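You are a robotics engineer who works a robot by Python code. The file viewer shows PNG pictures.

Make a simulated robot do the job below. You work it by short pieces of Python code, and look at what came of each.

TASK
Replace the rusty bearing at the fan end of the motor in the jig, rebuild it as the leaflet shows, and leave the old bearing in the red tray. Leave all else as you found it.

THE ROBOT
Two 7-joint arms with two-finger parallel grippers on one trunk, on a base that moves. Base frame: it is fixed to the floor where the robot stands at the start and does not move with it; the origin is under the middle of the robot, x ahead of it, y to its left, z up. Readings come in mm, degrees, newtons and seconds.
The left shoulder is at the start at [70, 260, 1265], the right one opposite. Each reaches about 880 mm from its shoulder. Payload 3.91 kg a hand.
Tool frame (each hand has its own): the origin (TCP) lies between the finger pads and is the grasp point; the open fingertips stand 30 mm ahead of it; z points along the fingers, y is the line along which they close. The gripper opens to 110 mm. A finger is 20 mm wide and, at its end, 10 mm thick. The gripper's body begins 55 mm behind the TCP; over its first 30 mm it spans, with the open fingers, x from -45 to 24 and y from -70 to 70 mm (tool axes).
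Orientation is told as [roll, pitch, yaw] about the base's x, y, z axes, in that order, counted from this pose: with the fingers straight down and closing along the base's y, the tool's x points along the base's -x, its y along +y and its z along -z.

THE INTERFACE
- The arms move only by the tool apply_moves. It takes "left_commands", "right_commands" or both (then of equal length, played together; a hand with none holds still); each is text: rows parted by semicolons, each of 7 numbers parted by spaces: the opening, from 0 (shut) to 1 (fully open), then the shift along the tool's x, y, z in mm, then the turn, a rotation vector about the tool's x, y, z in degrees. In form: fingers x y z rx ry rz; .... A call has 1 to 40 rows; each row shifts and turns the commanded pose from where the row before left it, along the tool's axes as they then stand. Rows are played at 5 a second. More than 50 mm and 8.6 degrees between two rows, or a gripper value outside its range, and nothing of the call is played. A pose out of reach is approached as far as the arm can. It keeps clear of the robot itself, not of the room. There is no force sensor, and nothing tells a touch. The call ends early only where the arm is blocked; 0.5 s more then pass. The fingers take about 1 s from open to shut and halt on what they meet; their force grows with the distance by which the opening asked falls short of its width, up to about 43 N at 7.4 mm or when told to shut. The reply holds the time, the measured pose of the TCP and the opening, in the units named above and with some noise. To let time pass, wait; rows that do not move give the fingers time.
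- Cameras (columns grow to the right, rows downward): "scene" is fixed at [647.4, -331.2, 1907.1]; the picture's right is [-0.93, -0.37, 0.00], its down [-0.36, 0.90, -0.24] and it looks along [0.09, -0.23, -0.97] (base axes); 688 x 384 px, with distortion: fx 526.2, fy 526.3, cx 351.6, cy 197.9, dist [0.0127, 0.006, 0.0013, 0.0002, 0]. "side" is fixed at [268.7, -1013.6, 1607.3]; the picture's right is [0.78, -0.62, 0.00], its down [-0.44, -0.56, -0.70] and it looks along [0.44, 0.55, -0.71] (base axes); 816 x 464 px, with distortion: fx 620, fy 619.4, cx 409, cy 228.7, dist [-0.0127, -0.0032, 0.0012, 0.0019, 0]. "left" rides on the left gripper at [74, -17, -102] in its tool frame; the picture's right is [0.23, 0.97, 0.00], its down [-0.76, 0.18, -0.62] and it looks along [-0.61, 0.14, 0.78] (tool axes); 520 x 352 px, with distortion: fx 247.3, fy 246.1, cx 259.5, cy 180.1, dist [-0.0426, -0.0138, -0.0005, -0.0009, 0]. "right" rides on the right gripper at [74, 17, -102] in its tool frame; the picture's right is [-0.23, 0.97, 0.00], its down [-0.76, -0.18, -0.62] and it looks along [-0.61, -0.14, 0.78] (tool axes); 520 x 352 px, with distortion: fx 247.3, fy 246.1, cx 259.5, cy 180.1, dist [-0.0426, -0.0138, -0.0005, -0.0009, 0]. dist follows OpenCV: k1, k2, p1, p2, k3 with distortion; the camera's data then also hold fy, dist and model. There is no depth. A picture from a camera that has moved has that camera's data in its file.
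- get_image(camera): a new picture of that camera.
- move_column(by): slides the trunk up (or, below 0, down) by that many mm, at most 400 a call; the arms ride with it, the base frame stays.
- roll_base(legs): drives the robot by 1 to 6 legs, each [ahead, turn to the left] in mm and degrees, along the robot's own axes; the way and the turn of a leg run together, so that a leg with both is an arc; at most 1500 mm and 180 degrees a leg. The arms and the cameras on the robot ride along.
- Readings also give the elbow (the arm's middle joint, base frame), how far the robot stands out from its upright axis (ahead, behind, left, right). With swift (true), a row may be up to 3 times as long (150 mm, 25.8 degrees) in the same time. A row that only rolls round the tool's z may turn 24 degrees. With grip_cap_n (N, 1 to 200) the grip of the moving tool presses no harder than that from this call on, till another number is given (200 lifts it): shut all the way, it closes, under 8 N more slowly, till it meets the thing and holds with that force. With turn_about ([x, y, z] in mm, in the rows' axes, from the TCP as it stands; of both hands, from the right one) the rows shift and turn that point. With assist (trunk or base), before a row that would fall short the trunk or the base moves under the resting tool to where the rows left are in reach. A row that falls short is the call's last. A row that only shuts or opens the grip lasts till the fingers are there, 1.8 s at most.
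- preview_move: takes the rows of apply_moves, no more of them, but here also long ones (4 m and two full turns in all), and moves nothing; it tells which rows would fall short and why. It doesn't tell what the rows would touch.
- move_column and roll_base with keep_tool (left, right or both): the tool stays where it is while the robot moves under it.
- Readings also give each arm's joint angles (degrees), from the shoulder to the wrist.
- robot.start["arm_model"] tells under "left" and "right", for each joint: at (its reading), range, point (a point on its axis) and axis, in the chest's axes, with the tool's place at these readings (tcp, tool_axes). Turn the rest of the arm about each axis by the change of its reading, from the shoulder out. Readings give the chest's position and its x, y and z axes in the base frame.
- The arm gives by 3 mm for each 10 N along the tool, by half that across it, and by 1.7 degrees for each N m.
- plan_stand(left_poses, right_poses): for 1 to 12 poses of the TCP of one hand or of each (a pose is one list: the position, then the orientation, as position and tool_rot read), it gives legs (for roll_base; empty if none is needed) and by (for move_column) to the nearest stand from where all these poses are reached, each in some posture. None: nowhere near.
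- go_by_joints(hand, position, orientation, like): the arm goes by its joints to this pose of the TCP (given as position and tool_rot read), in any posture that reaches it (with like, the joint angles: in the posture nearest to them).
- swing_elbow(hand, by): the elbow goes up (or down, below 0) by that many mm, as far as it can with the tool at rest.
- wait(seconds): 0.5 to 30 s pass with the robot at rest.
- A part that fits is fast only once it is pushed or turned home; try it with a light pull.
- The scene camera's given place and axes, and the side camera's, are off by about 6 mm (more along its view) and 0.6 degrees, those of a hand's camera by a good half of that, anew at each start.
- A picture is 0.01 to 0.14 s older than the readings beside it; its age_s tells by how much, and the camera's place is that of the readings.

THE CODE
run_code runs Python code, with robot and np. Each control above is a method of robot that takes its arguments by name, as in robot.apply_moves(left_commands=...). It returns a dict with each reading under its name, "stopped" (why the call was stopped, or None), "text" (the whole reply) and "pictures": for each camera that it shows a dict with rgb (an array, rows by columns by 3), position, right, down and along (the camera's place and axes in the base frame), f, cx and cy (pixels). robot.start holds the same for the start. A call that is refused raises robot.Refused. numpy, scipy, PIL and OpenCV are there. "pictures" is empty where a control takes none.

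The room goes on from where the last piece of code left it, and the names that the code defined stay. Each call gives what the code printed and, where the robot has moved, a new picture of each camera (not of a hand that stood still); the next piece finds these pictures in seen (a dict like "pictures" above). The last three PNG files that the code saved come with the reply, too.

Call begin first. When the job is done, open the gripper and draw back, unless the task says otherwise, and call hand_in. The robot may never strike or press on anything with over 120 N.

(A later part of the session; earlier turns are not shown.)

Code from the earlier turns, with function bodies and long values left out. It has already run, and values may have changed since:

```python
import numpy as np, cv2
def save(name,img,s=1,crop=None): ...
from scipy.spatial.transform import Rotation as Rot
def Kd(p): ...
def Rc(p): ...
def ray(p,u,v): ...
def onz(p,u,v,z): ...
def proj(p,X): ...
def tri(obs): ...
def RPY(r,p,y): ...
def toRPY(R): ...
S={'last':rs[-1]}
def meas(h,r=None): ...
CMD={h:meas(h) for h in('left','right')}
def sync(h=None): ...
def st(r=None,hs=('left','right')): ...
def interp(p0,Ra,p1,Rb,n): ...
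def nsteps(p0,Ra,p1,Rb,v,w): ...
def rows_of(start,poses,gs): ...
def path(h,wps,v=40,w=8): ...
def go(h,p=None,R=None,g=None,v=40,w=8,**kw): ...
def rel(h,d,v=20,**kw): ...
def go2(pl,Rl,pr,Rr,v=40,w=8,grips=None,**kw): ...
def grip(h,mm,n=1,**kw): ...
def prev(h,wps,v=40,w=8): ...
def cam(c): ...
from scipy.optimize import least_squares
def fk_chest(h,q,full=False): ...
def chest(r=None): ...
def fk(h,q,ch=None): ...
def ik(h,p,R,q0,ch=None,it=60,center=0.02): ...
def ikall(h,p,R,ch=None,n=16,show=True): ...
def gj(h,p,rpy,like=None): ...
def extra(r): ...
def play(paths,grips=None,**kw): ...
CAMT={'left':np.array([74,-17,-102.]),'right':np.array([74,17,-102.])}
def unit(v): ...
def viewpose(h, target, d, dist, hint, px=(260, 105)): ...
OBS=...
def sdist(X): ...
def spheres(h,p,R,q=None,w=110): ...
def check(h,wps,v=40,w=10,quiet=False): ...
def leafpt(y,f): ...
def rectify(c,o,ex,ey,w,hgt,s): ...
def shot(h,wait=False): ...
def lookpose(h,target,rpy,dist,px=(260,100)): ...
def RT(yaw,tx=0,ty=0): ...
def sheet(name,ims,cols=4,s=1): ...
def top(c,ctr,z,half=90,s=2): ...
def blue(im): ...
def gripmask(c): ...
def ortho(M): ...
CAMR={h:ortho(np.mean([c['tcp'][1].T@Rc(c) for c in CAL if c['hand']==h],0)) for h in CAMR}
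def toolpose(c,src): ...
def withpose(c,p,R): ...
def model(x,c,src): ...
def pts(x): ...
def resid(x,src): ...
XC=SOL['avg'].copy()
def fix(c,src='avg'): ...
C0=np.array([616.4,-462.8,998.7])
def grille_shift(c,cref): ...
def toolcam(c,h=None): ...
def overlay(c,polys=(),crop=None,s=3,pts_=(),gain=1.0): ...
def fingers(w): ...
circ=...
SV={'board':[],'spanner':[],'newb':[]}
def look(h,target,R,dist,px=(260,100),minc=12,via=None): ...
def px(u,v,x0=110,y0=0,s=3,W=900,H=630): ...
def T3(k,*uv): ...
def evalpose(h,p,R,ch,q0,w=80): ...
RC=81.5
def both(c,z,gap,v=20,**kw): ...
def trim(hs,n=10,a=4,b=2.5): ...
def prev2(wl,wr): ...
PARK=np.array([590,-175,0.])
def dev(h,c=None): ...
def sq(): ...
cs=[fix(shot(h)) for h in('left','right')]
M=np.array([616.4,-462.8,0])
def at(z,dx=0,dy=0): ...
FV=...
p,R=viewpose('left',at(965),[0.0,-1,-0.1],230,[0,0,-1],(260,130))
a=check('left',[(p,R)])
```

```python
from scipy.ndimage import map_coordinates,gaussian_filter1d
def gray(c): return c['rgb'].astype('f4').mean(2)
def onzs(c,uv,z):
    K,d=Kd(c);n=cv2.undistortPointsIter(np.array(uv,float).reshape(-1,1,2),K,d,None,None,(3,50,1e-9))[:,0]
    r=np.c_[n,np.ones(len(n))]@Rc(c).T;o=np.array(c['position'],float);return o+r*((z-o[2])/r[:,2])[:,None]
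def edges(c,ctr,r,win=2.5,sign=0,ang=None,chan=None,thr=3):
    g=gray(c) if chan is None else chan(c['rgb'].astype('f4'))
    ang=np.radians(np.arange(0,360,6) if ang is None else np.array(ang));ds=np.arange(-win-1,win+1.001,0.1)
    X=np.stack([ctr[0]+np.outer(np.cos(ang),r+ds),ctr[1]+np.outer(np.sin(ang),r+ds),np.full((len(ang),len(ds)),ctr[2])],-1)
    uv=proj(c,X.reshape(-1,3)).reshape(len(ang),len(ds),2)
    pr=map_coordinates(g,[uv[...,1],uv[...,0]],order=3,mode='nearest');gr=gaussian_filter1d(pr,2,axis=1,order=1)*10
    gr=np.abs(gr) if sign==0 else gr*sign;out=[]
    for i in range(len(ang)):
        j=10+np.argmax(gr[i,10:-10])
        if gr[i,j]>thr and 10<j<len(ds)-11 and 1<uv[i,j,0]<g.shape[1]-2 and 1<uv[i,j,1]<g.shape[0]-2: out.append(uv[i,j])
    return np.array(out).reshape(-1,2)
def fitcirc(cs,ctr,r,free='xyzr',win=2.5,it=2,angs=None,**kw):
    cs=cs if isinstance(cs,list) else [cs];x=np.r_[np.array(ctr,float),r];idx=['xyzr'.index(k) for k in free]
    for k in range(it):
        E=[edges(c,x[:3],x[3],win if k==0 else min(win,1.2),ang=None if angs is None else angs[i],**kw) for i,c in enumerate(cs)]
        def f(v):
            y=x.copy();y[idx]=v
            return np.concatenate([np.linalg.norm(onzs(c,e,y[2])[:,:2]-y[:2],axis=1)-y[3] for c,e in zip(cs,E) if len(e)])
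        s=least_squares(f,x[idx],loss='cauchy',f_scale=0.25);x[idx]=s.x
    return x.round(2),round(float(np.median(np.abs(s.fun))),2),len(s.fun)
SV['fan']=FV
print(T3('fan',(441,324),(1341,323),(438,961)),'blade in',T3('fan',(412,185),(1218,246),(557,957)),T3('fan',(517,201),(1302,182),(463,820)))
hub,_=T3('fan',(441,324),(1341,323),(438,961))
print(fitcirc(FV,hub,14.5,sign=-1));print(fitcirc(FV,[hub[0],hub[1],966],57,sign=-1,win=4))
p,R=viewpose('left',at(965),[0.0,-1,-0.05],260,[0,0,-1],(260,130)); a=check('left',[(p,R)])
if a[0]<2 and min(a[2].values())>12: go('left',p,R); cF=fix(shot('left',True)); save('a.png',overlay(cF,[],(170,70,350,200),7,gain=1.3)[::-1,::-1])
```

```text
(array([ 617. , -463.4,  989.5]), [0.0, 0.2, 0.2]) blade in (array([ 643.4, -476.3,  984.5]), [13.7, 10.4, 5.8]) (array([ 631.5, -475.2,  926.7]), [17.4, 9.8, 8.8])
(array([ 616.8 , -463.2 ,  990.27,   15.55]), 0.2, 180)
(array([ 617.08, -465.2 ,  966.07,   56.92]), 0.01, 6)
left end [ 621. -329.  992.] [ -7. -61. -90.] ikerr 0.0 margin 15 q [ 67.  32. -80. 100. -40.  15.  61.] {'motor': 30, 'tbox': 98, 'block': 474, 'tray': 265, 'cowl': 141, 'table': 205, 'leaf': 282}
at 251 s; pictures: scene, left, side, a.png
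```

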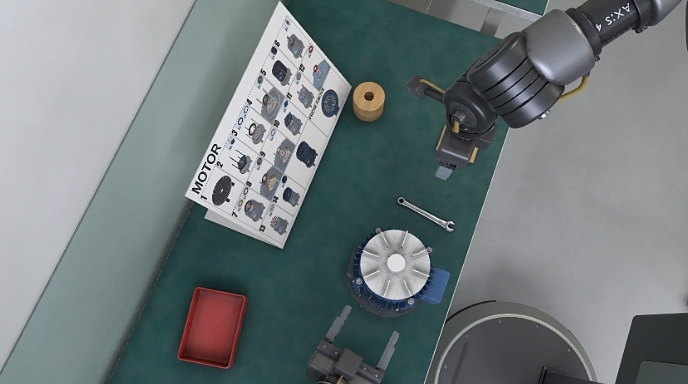

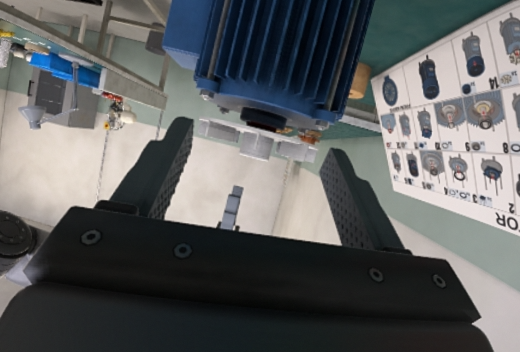

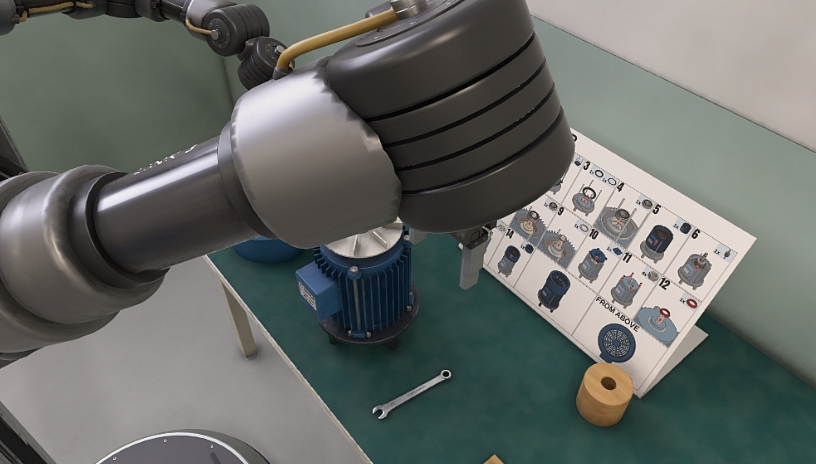

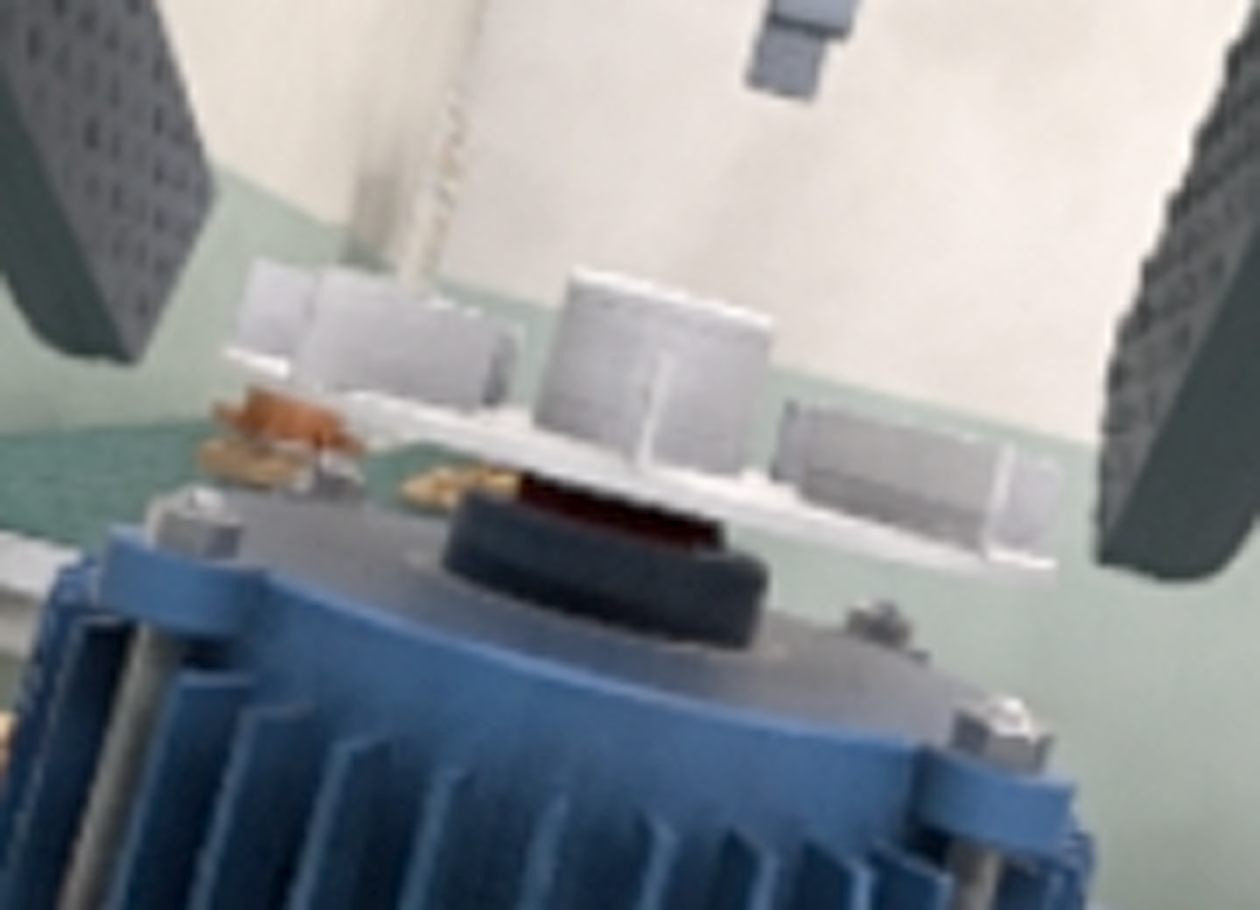

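```python
M=np.array([616.8,-463.1,0])
def sideview(c,ctr,z0,z1,half,s=8,step=5,gain=1.3,marks=True):
    d=unit(np.r_[(np.array(ctr[:2])-c['position'][:2]),0]);ex=np.cross(d,[0,0,1])
    im=rectify(c,np.r_[ctr[:2],z1]-ex*half,ex,[0,0,-1],2*half,z1-z0,s);im=np.ascontiguousarray((255*(im/255.)**(1/gain)).astype('u1'))
    for z in np.arange(np.ceil(z0/step)*step,z1,step):
        y=int(round((z1-z)*s));cv2.line(im,(0,y),(14,y),(255,255,0),1);cv2.putText(im,'%d'%z,(16,y+4),0,0.4,(255,255,0),1)
        if marks:
            for x in np.arange(-(half//10)*10,half,10): cv2.drawMarker(im,(int((x+half)*s),y),(255,255,0) if x else (255,0,0),cv2.MARKER_CROSS,5,1)
    return im
def topview(c,ctr,z,half,s=8,step=10,gain=1.0,circles=(),marks=True):
    im=top(c,ctr,z,half,s);im=np.ascontiguousarray((255*(im/255.)**(1/gain)).astype('u1'))
    if marks:
        g=np.arange(-(half//step)*step,half,step)
        for a in g:
            for b in g: cv2.drawMarker(im,(int((a+half)*s),int((b+half)*s)),(255,255,0) if (a or b) else (255,0,0),cv2.MARKER_CROSS,5,1)
    for r in circles: cv2.circle(im,(int(half*s*16),int(half*s*16)),int(r*s*16),(0,255,255),1,cv2.LINE_AA,4)
    return im
save('a.png',sideview(cF,M,915,1000,80,9))
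sheet('b.png',[topview(c,M,979,62,5,circles=(29,55)) for c in FV],3)
```

```text
at 251 s; pictures: a.png, b.png
```

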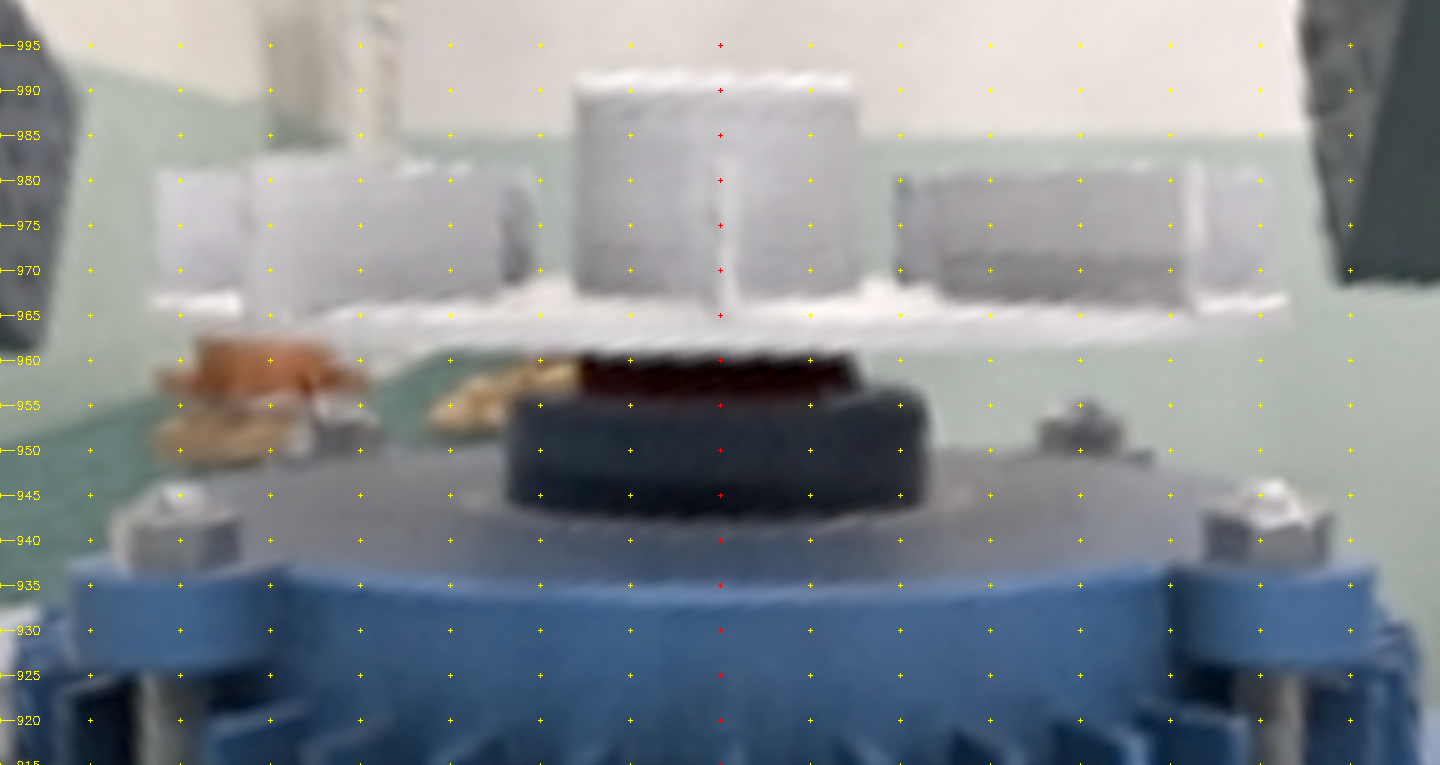

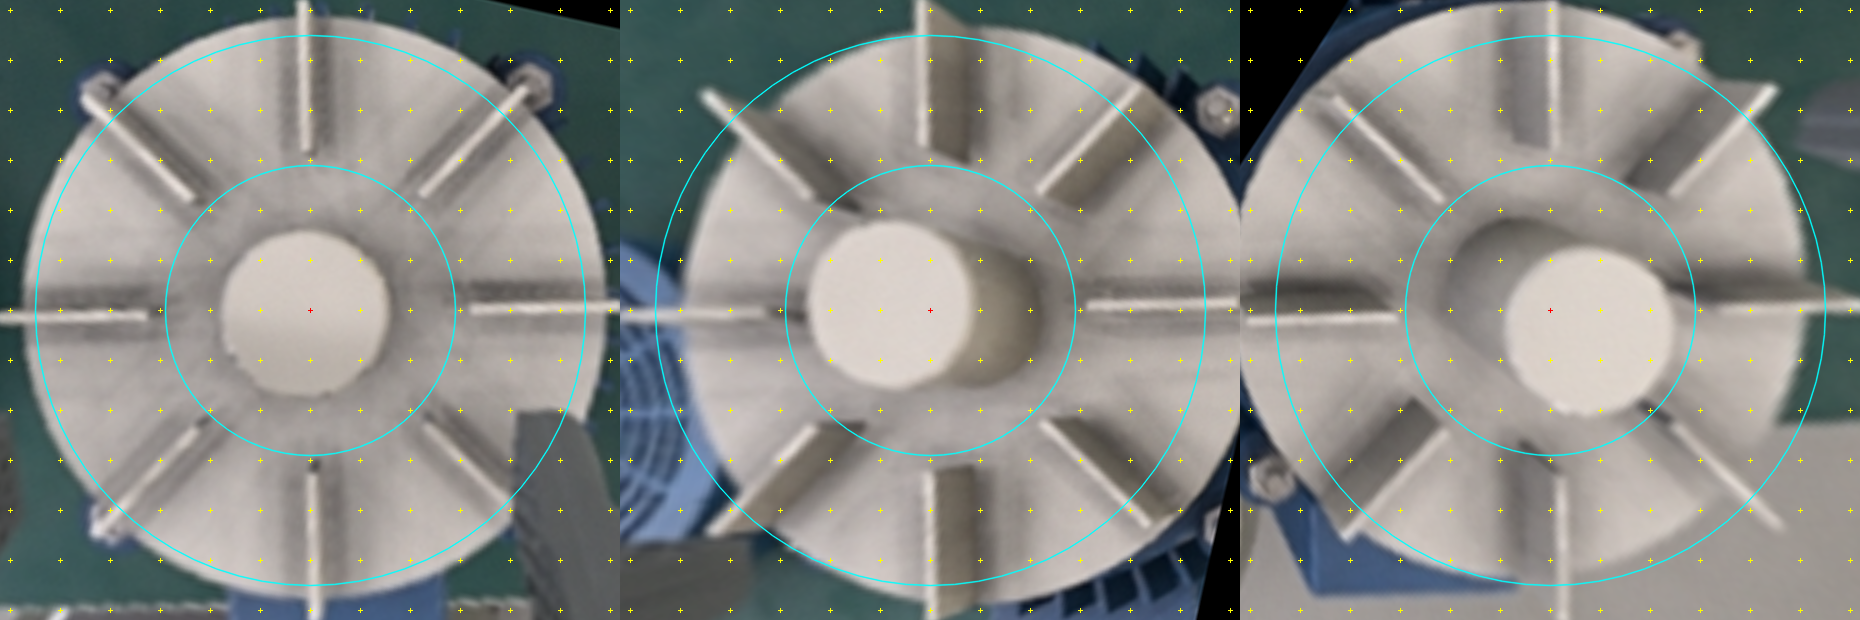

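```python
go('left',[620,-250,1050],None)
go2([580,-160,1130],[0,0,180],[580,-510,1130],[0,0,180])
r=robot.roll_base(legs=[[0,-94],[105,0],[0,94]]); S['last']=r; sync(); print(r['robot x, y, heading'],r['stopped'])
trim(['left','right'])
FANP=np.array([765,-290,0.])
check('left',[(at(1060),[0,0,180]),(at(1001),None),(at(1060),None),(FANP+[0,0,1060],None),(FANP+[0,0,776],None)])
check('left',[([915,-240,1000],[0,0,180]),([915,-240,790],None)])
check('right',[([735,-700,1000],[0,0,180]),([735,-700,790],None),([735,-700,900],None),([549,-960,900],None),([549,-960,775],None)])
```

```text
[119.2, -438.9, 0.1] None
trim left [-0.28  2.06  1.45 -0.13 -0.04  0.1 ] sd [0.37 0.6  0.71 0.17 0.1  0.13]
trim right [-0.37 -0.9   0.41 -0.05  0.13 -0.16] sd [0.46 0.61 0.58 0.14 0.15 0.12]
left end [ 765. -290.  776.] [  0.   0. 180.] ikerr 0.0 margin 14 q [  73.   -6. -130.   22.  -57.   26.  -47.] {'motor': -23, 'tbox': 78, 'block': 359, 'tray': 56, 'cowl': 73, 'table': 5, 'leaf': 118}
left end [ 915. -240.  790.] [  0.   0. 180.] ikerr 349.7 margin 1 q [  82.   -0. -146.   26.   -1.   56.    3.] {'motor': 108, 'tbox': 211, 'block': 483, 'tray': -14, 'cowl': 207, 'table': 19, 'leaf': 120}
right end [ 549. -960.  775.] [  0.   0. 180.] ikerr 0.0 margin 13 q [ 61.  63. -95.  84. -58.  -9. -72.] {'motor': 78, 'tbox': 186, 'block': 53, 'tray': 326, 'cowl': 388, 'table': 4, 'leaf': 78}
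at 275 s; pictures: scene, right, left, side
```

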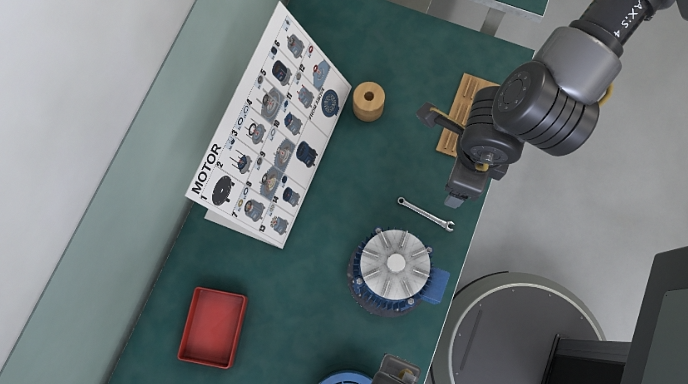

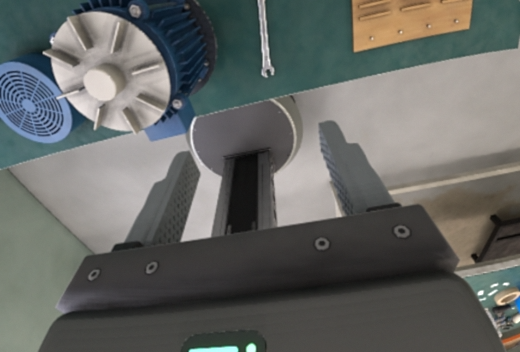

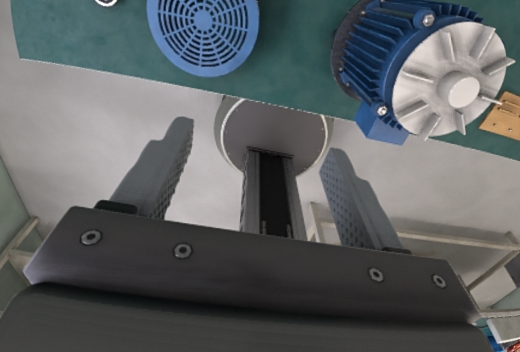

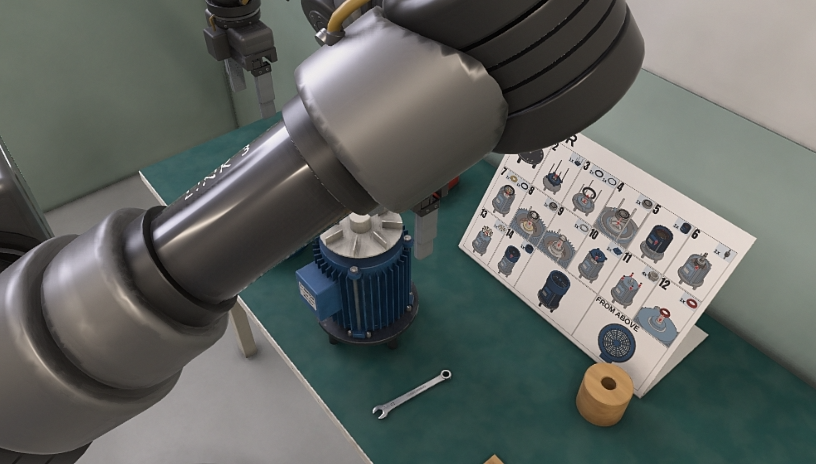

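```python
r=robot.move_column(by=-50); S['last']=r
for h in CMD: CMD[h]=(CMD[h][0]+[0,0,-50],CMD[h][1])
st()
go('right',[600,-700,1080],None)
go('left',at(1040),[0,0,180],g=38/110)
def cmdcam(c):
    # camera placed by the commanded pose: what is measured in it is where to command the hand
    h=c['hand'];k=0 if h=='left' else 6;p,R=c['cmd']
    return withpose(c,p+R@(CAMT[h]+XC[k:k+3]),R@Rot.from_rotvec(XC[k+3:k+6],degrees=True).as_matrix()@CAMR[h])
c=shot('left',True)
angs=[np.r_[-60:61:5,150:211:5]]
print(fitcirc(fix(c),at(990.4),15.55,'xy',sign=-1,angs=angs),fitcirc(cmdcam(c),at(990.4),15.55,'xy',sign=-1,angs=angs),dev('left',c))
save('a.png',overlay(cmdcam(c),[(circ(at(990.4),15.55),(255,0,0))],(170,60,350,200),6))
```

```text
left [570.9, -262.7, 1078.3] [0.1, -0.2, -180.0] w 80.3 err [-0.1  0.3  0.3] [-0.1  0.1 -0.2] q [124.6, 25.3, -113.2, 120.3, -67.8, 23.2, 3.3]
right [574.9, -610.5, 1078.5] [0.0, 0.1, -179.4] w 80.0 err [ 0.8  0.9 -0.4] [-0.1 -0.  -0.1] q [127.0, 23.5, -117.1, 119.5, -63.8, 23.8, 2.8]
(array([ 616.27, -462.6 ,  990.4 ,   15.55]), 0.19, 37) (array([ 616.88, -462.88,  990.4 ,   15.55]), 0.19, 37) (array([-0.93482316,  0.01871329, -0.77240939]), array([ 0.17992733, -0.04898583,  0.10703069]))
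at 280 s; pictures: scene, right, left, side, a.png
```

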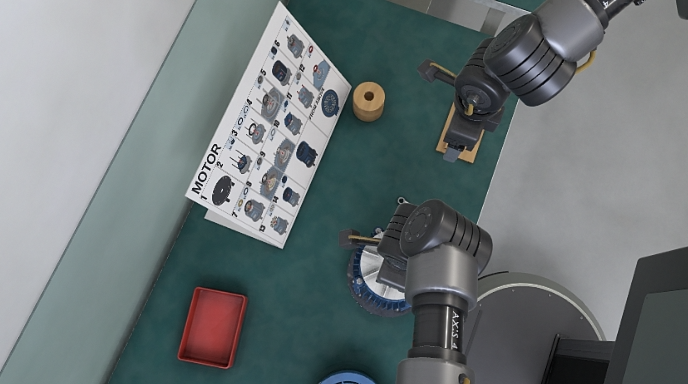

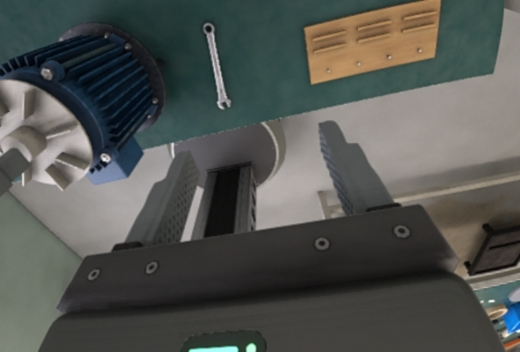

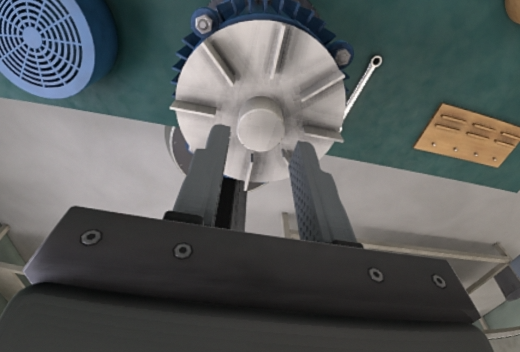

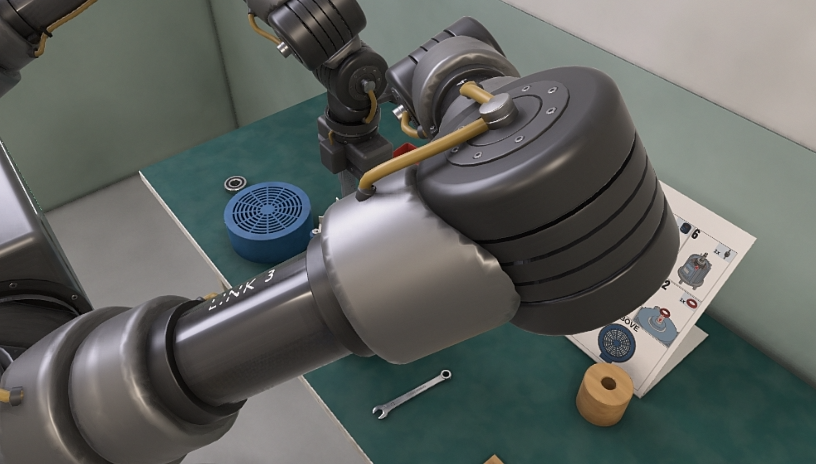

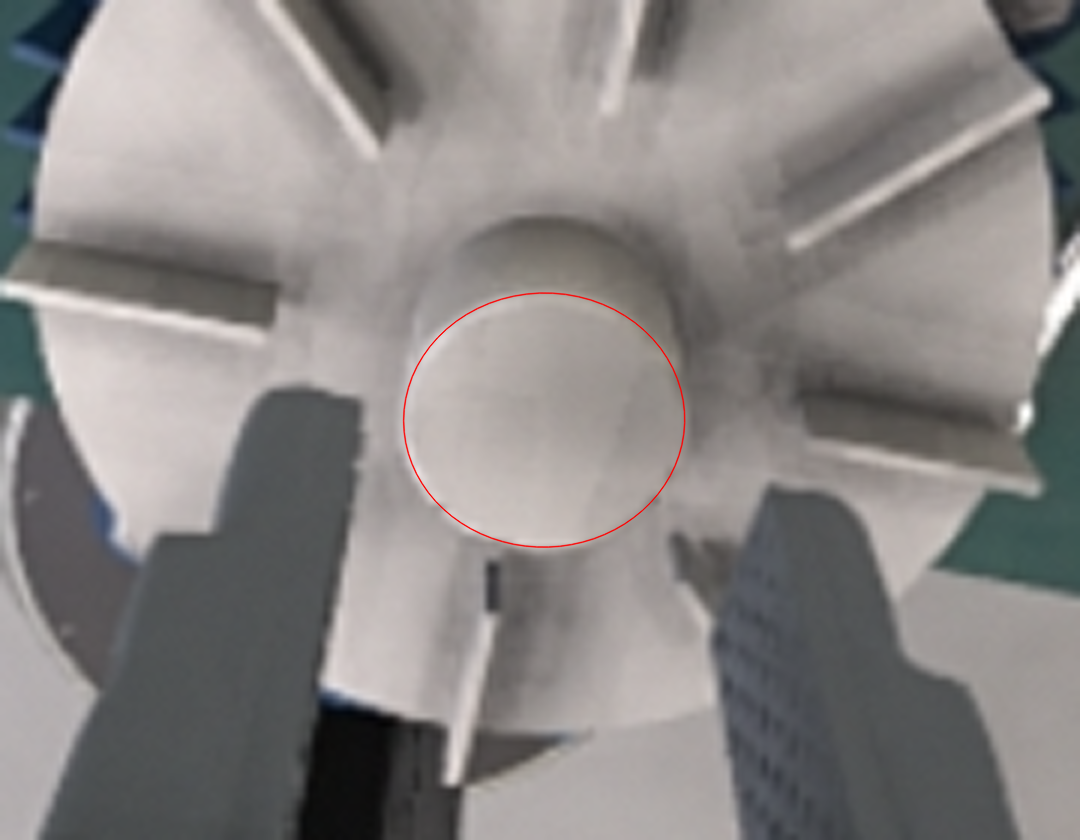

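```python
def dv(h,tag=''):
    e,r=dev(h);print(tag,'cmd',CMD[h][0].round(1),'dev',e.round(1),r.round(1),'w',S['last'][h+'_width']);return e
go('left',at(1001),None,v=10);dv('left')
grip('left',0,2);dv('left','grip');FAN0=shot('left')
for z in(1003,1005,1007,1010,1013,1017):
    go('left',at(z),None,v=2);e=dv('left')
    if e[2]<-13: break
FAN1=shot('left')
sheet('a.png',[overlay(c,[],(110,0,410,230),3) for c in(FAN0,FAN1)],2)
```

```text
cmd [ 616.8 -463.1 1001. ] dev [-0.6 -0.2  0.2] [ 0.2 -0.   0.1] w 38.7
grip cmd [ 616.8 -463.1 1001. ] dev [-0.7  0.   0.3] [ 0.2 -0.1  0.1] w 31.0
 cmd [ 616.8 -463.1 1003. ] dev [-0.8  0.  -1.7] [ 0.2 -0.1  0.1] w 31.0
 cmd [ 616.8 -463.1 1005. ] dev [-0.5  0.  -3.7] [ 0.2 -0.   0.1] w 31.0
 cmd [ 616.8 -463.1 1007. ] dev [-0.3 -0.8 -0. ] [ 0.2 -0.1  0.1] w 31.0
 cmd [ 616.8 -463.1 1010. ] dev [ 0.3  0.  -0.9] [ 0.2 -0.1 -0. ] w 31.0
 cmd [ 616.8 -463.1 1013. ] dev [-0.5 -0.3 -0.8] [ 0.3 -0.   0. ] w 31.0
 cmd [ 616.8 -463.1 1017. ] dev [-0.9 -0.4  0.8] [ 0.3 -0.1  0. ] w 31.0
at 286 s; pictures: scene, left, side, a.png
```

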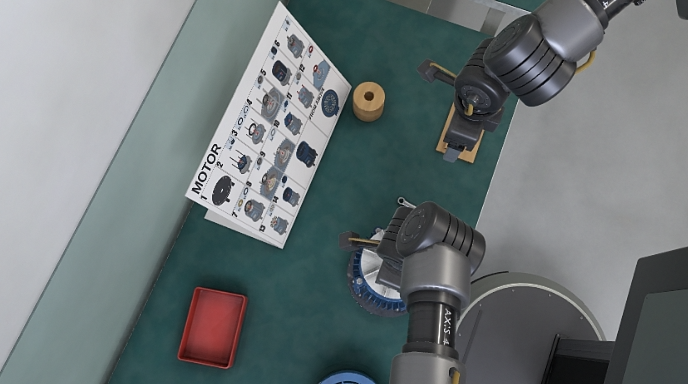

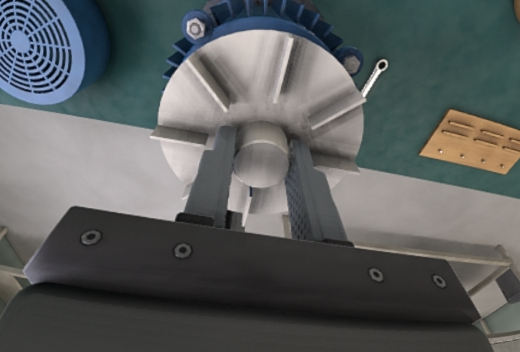

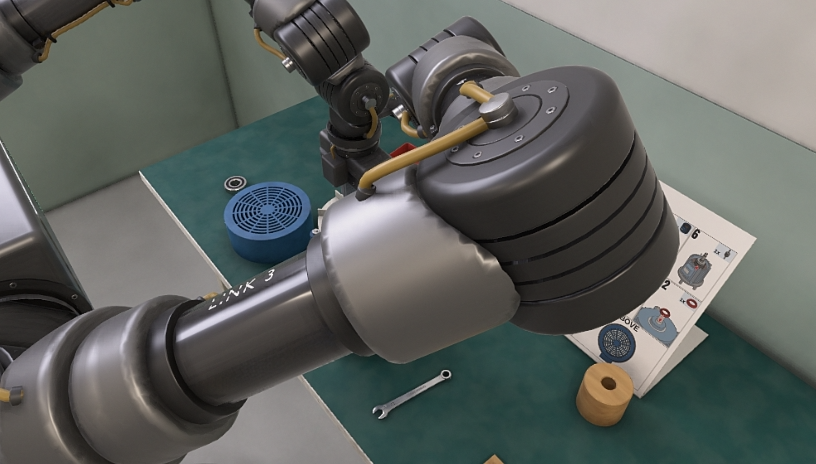

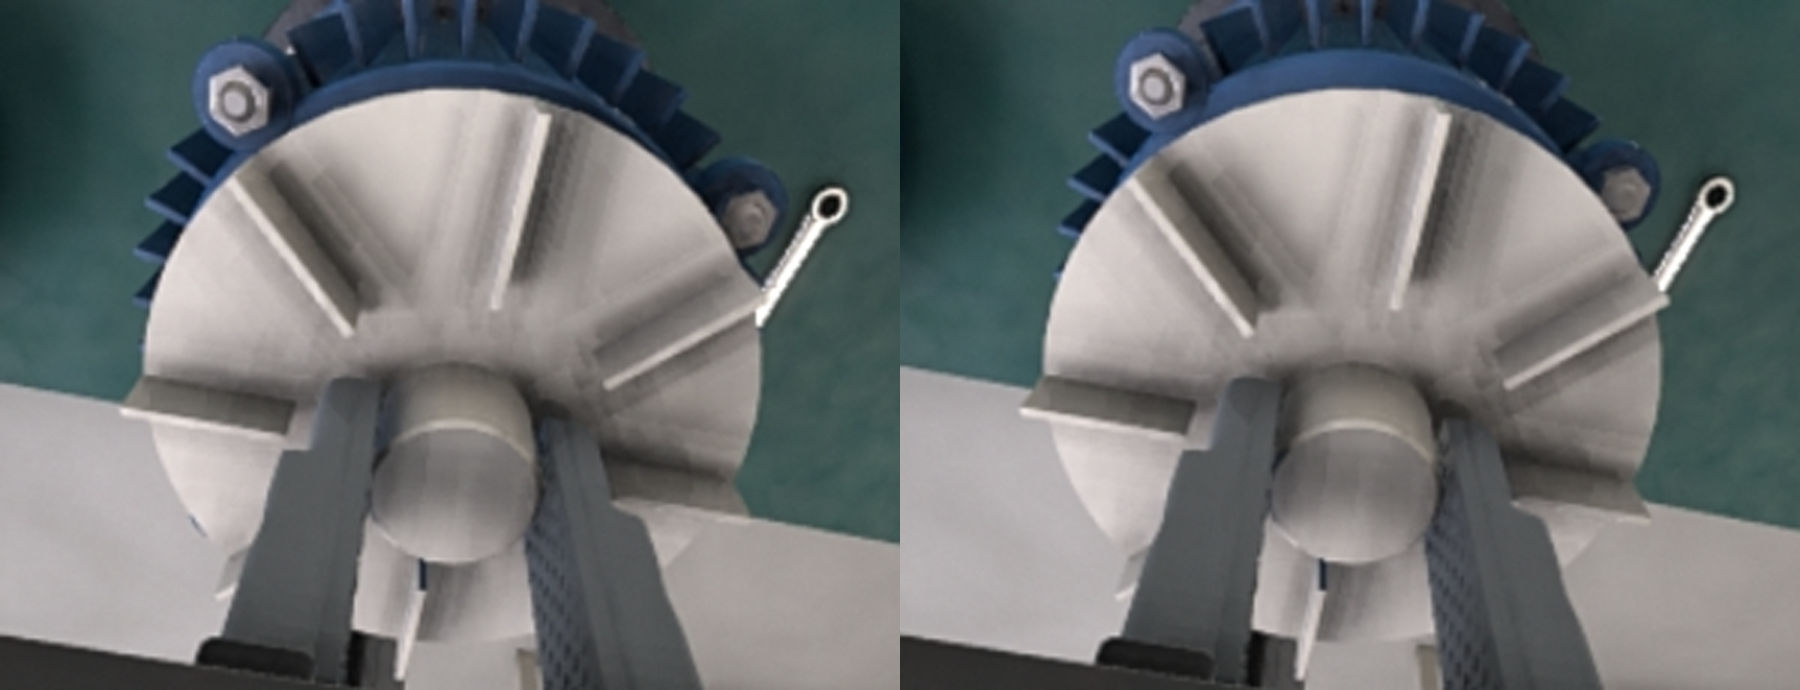

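```python
go('left',at(1035),None,v=4);dv('left');go('left',at(1075),None,v=12)
OBS['motor']=('cyl',616.4,-462.8,80,960)
go('right',[620,-700,1020],[0,0,100])
p,R=viewpose('right',at(1005),[0.0,1,0.12],260,[0,0,-1],(260,130)); a=check('right',[(p,R)])
if a[0]<2 and min(a[2].values())>12:
    go('right',p,R); c=fix(shot('right',True)); save('a.png',sideview(c,M,925,1075,75,6,gain=1.4))
st()
```

```text
cmd [ 616.8 -463.1 1035. ] dev [ 0.5 -0.7 -1.5] [ 0.2 -0.   0. ] w 31.0
right end [ 622. -599. 1009.] [  7. -71.  90.] ikerr 0.0 margin 17 q [ 70.  53. -79. 101. -36.  39.  57.] {'motor': 48, 'tbox': 116, 'block': 201, 'tray': 377, 'cowl': 369, 'table': 199, 'leaf': 267}
left [616.6, -462.4, 1074.0] [-0.2, 0.0, -180.1] w 31.0 err [-0.2  0.7 -1. ] [ 0.2 -0.  -0.1] q [119.5, -5.3, -110.8, 88.4, -67.3, 30.0, 4.4]
right [621.5, -598.6, 1008.1] [6.0, -70.3, 90.2] w 80.0 err [-0.6  0.6 -1.3] [-0.2 -0.2 -0.3] q [82.4, 52.7, -100.7, 102.2, -18.7, 40.2, 62.6]
at 294 s; pictures: scene, right, left, side, a.png
```

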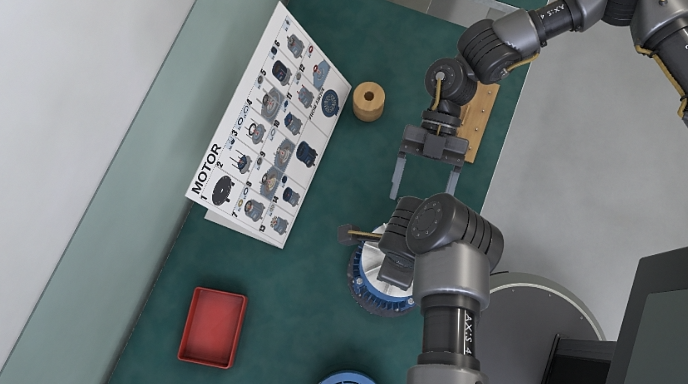

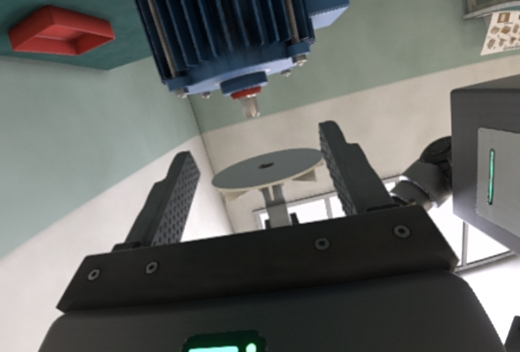

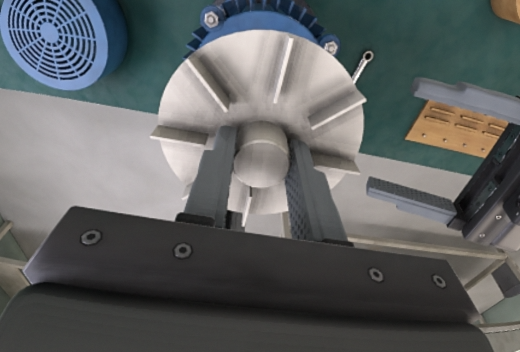

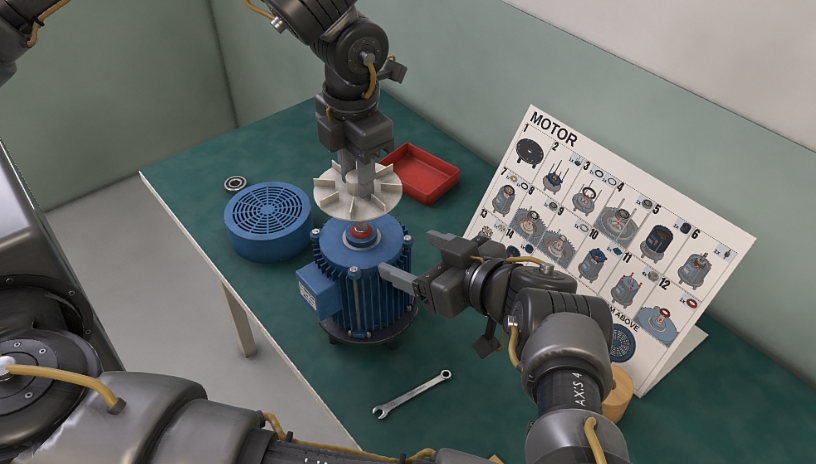

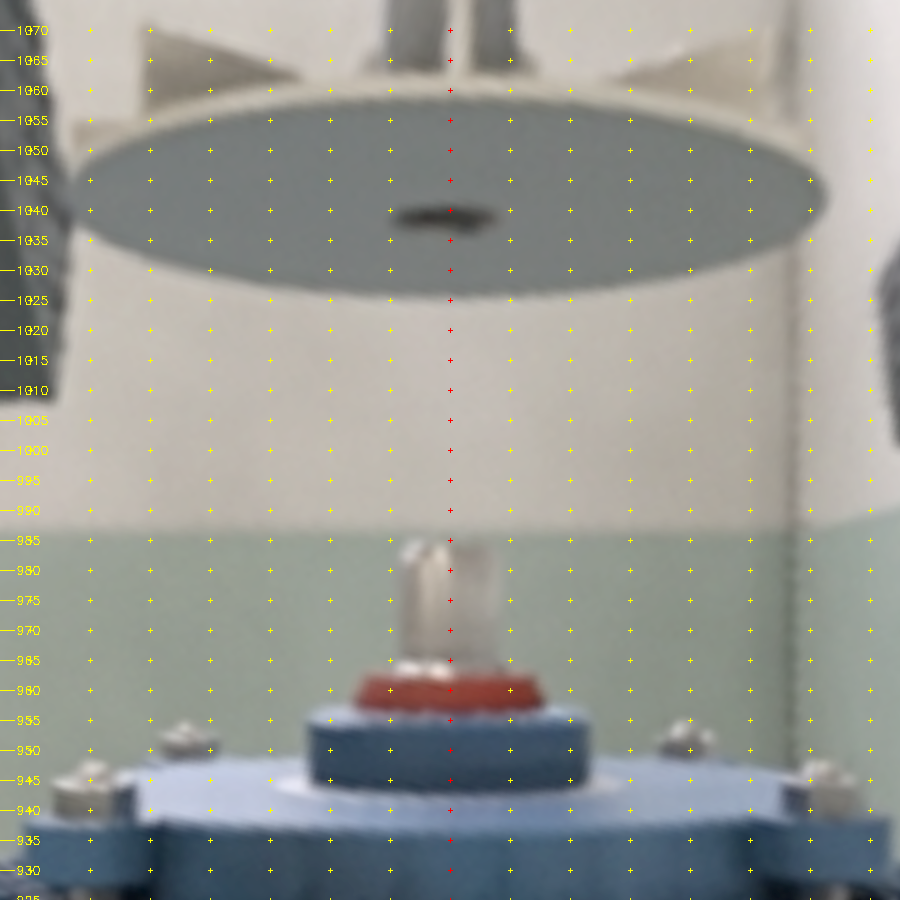

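```python
FANP=np.array([745,-280,0.])
def descend(h,z_fast,z_min,step=1.5,thr=1.6,v=15,verbose=True):
    # go down until the arm gives by thr against the free-air offset
    p=CMD[h][0].copy();p[2]=z_fast;go(h,p,None,v=v);e0=dev(h)[0][2];log=[]
    while p[2]>z_min+1e-6:
        p=p.copy();p[2]=max(z_min,p[2]-step);go(h,p,None,v=2);e=dev(h)[0];log.append((round(float(p[2]),1),round(float(e[2]),1)))
        if e[2]>thr: break
    if verbose: print('descend e0 %.1f'%e0,log)
    return p[2]+e[2],e[2]>thr
check('left',[(FANP+[0,0,1060],None),(FANP+[0,0,776],None)])
go('left',FANP+[0,0,1050],None,v=25);go('left',FANP+[0,0,800],None,v=30)
print(descend('left',780,771))
FANZ=CMD['left'][0][2];FAN2=shot('left')
grip('left',38,3);dv('left');FAN3=shot('left');go('left',FANP+[0,0,830],None,v=10)
OBS['fan']=('cyl',745,-280,63,766)
sheet('a.png',[overlay(c,[],(110,0,410,230),3) for c in(FAN2,FAN3)],2)
go('left',[700,-220,1050],None)
```

```text
left end [ 745. -280.  776.] [  0.   0. 180.] ikerr 0.0 margin 14 q [  78.    7. -110.   48.  -66.    6.  -46.] {'motor': 65, 'tbox': 145, 'block': 436, 'tray': 75, 'cowl': 55, 'table': 5, 'leaf': 154}
descend e0 0.1 [(778.5, -0.7), (777.0, -0.5), (775.5, -0.1), (774.0, 1.2), (772.5, 2.7)]
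(np.float64(775.2098097323952), np.True_)
 cmd [ 745.  -280.   772.5] dev [ 0.  -1.1 -0.3] [-0.  -0.   0.1] w 38.0
at 306 s; pictures: scene, left, side, a.png
```

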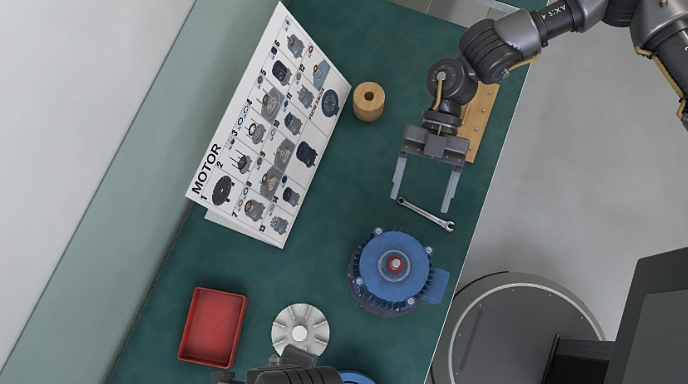

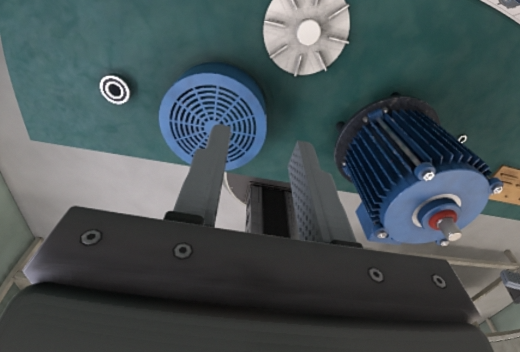

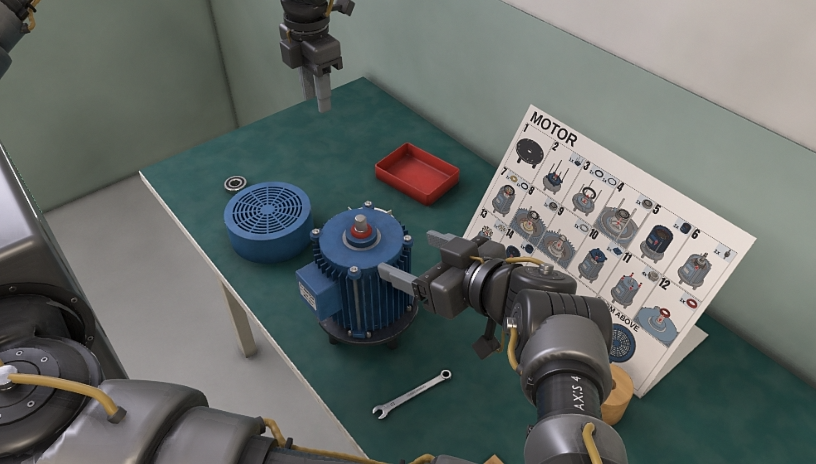

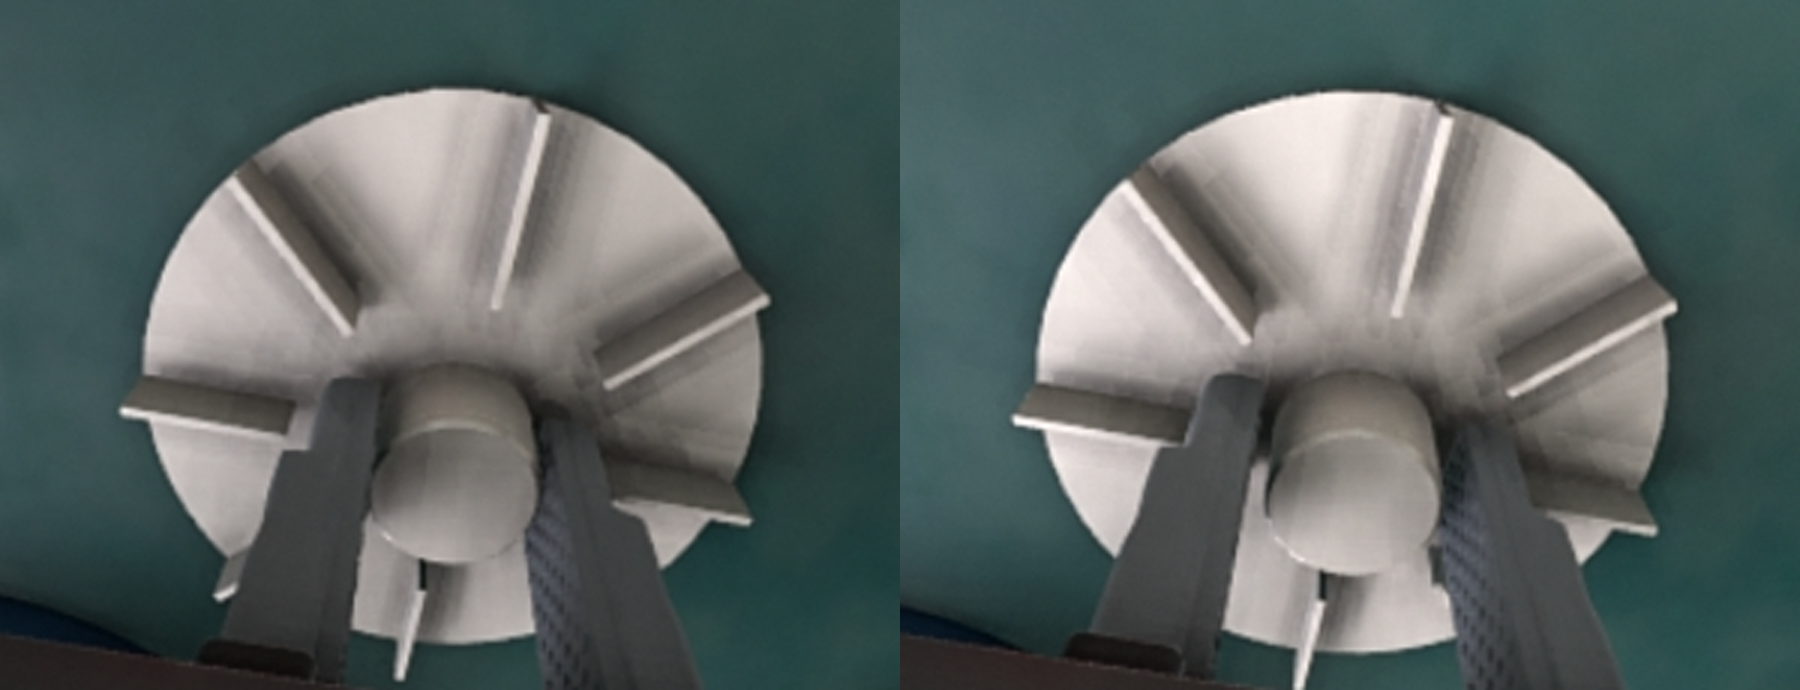

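```python
go('right',[620,-700,1030],None);go('right',[600,-740,1050],[0,0,180])
OBS['motor']=('cyl',616.4,-462.8,80,955);OBS['shaft']=('cyl',616.8,-463.1,24,986)
grip('left',110)
TV=[]
go('left',[620,-350,1060],None)
for R,d,pp in((RT(180,0,18),190,(260,120)),(RT(90,0,0),190,(260,110)),(RT(-90,0,-10),190,(260,110)),(RT(180,0,-15),190,(260,110))):
    c=look('left',at(955),R,d,pp,minc=10); TV+=[c] if c else []
sheet('a.png',[topview(c,M,950,85,5,marks=False) for c in TV],2)
sheet('b.png',[topview(c,M,984,22,14,marks=False) for c in TV],2)
```

```text
skip [ 617. -453. 1028.] 434.3 {'motor': 36, 'tbox': 79, 'block': 361, 'tray': 301, 'cowl': 234, 'fan': 244, 'shaft': 30, 'table': 252, 'leaf': 273}
at 322 s; pictures: scene, right, left, side, a.png, b.png
```

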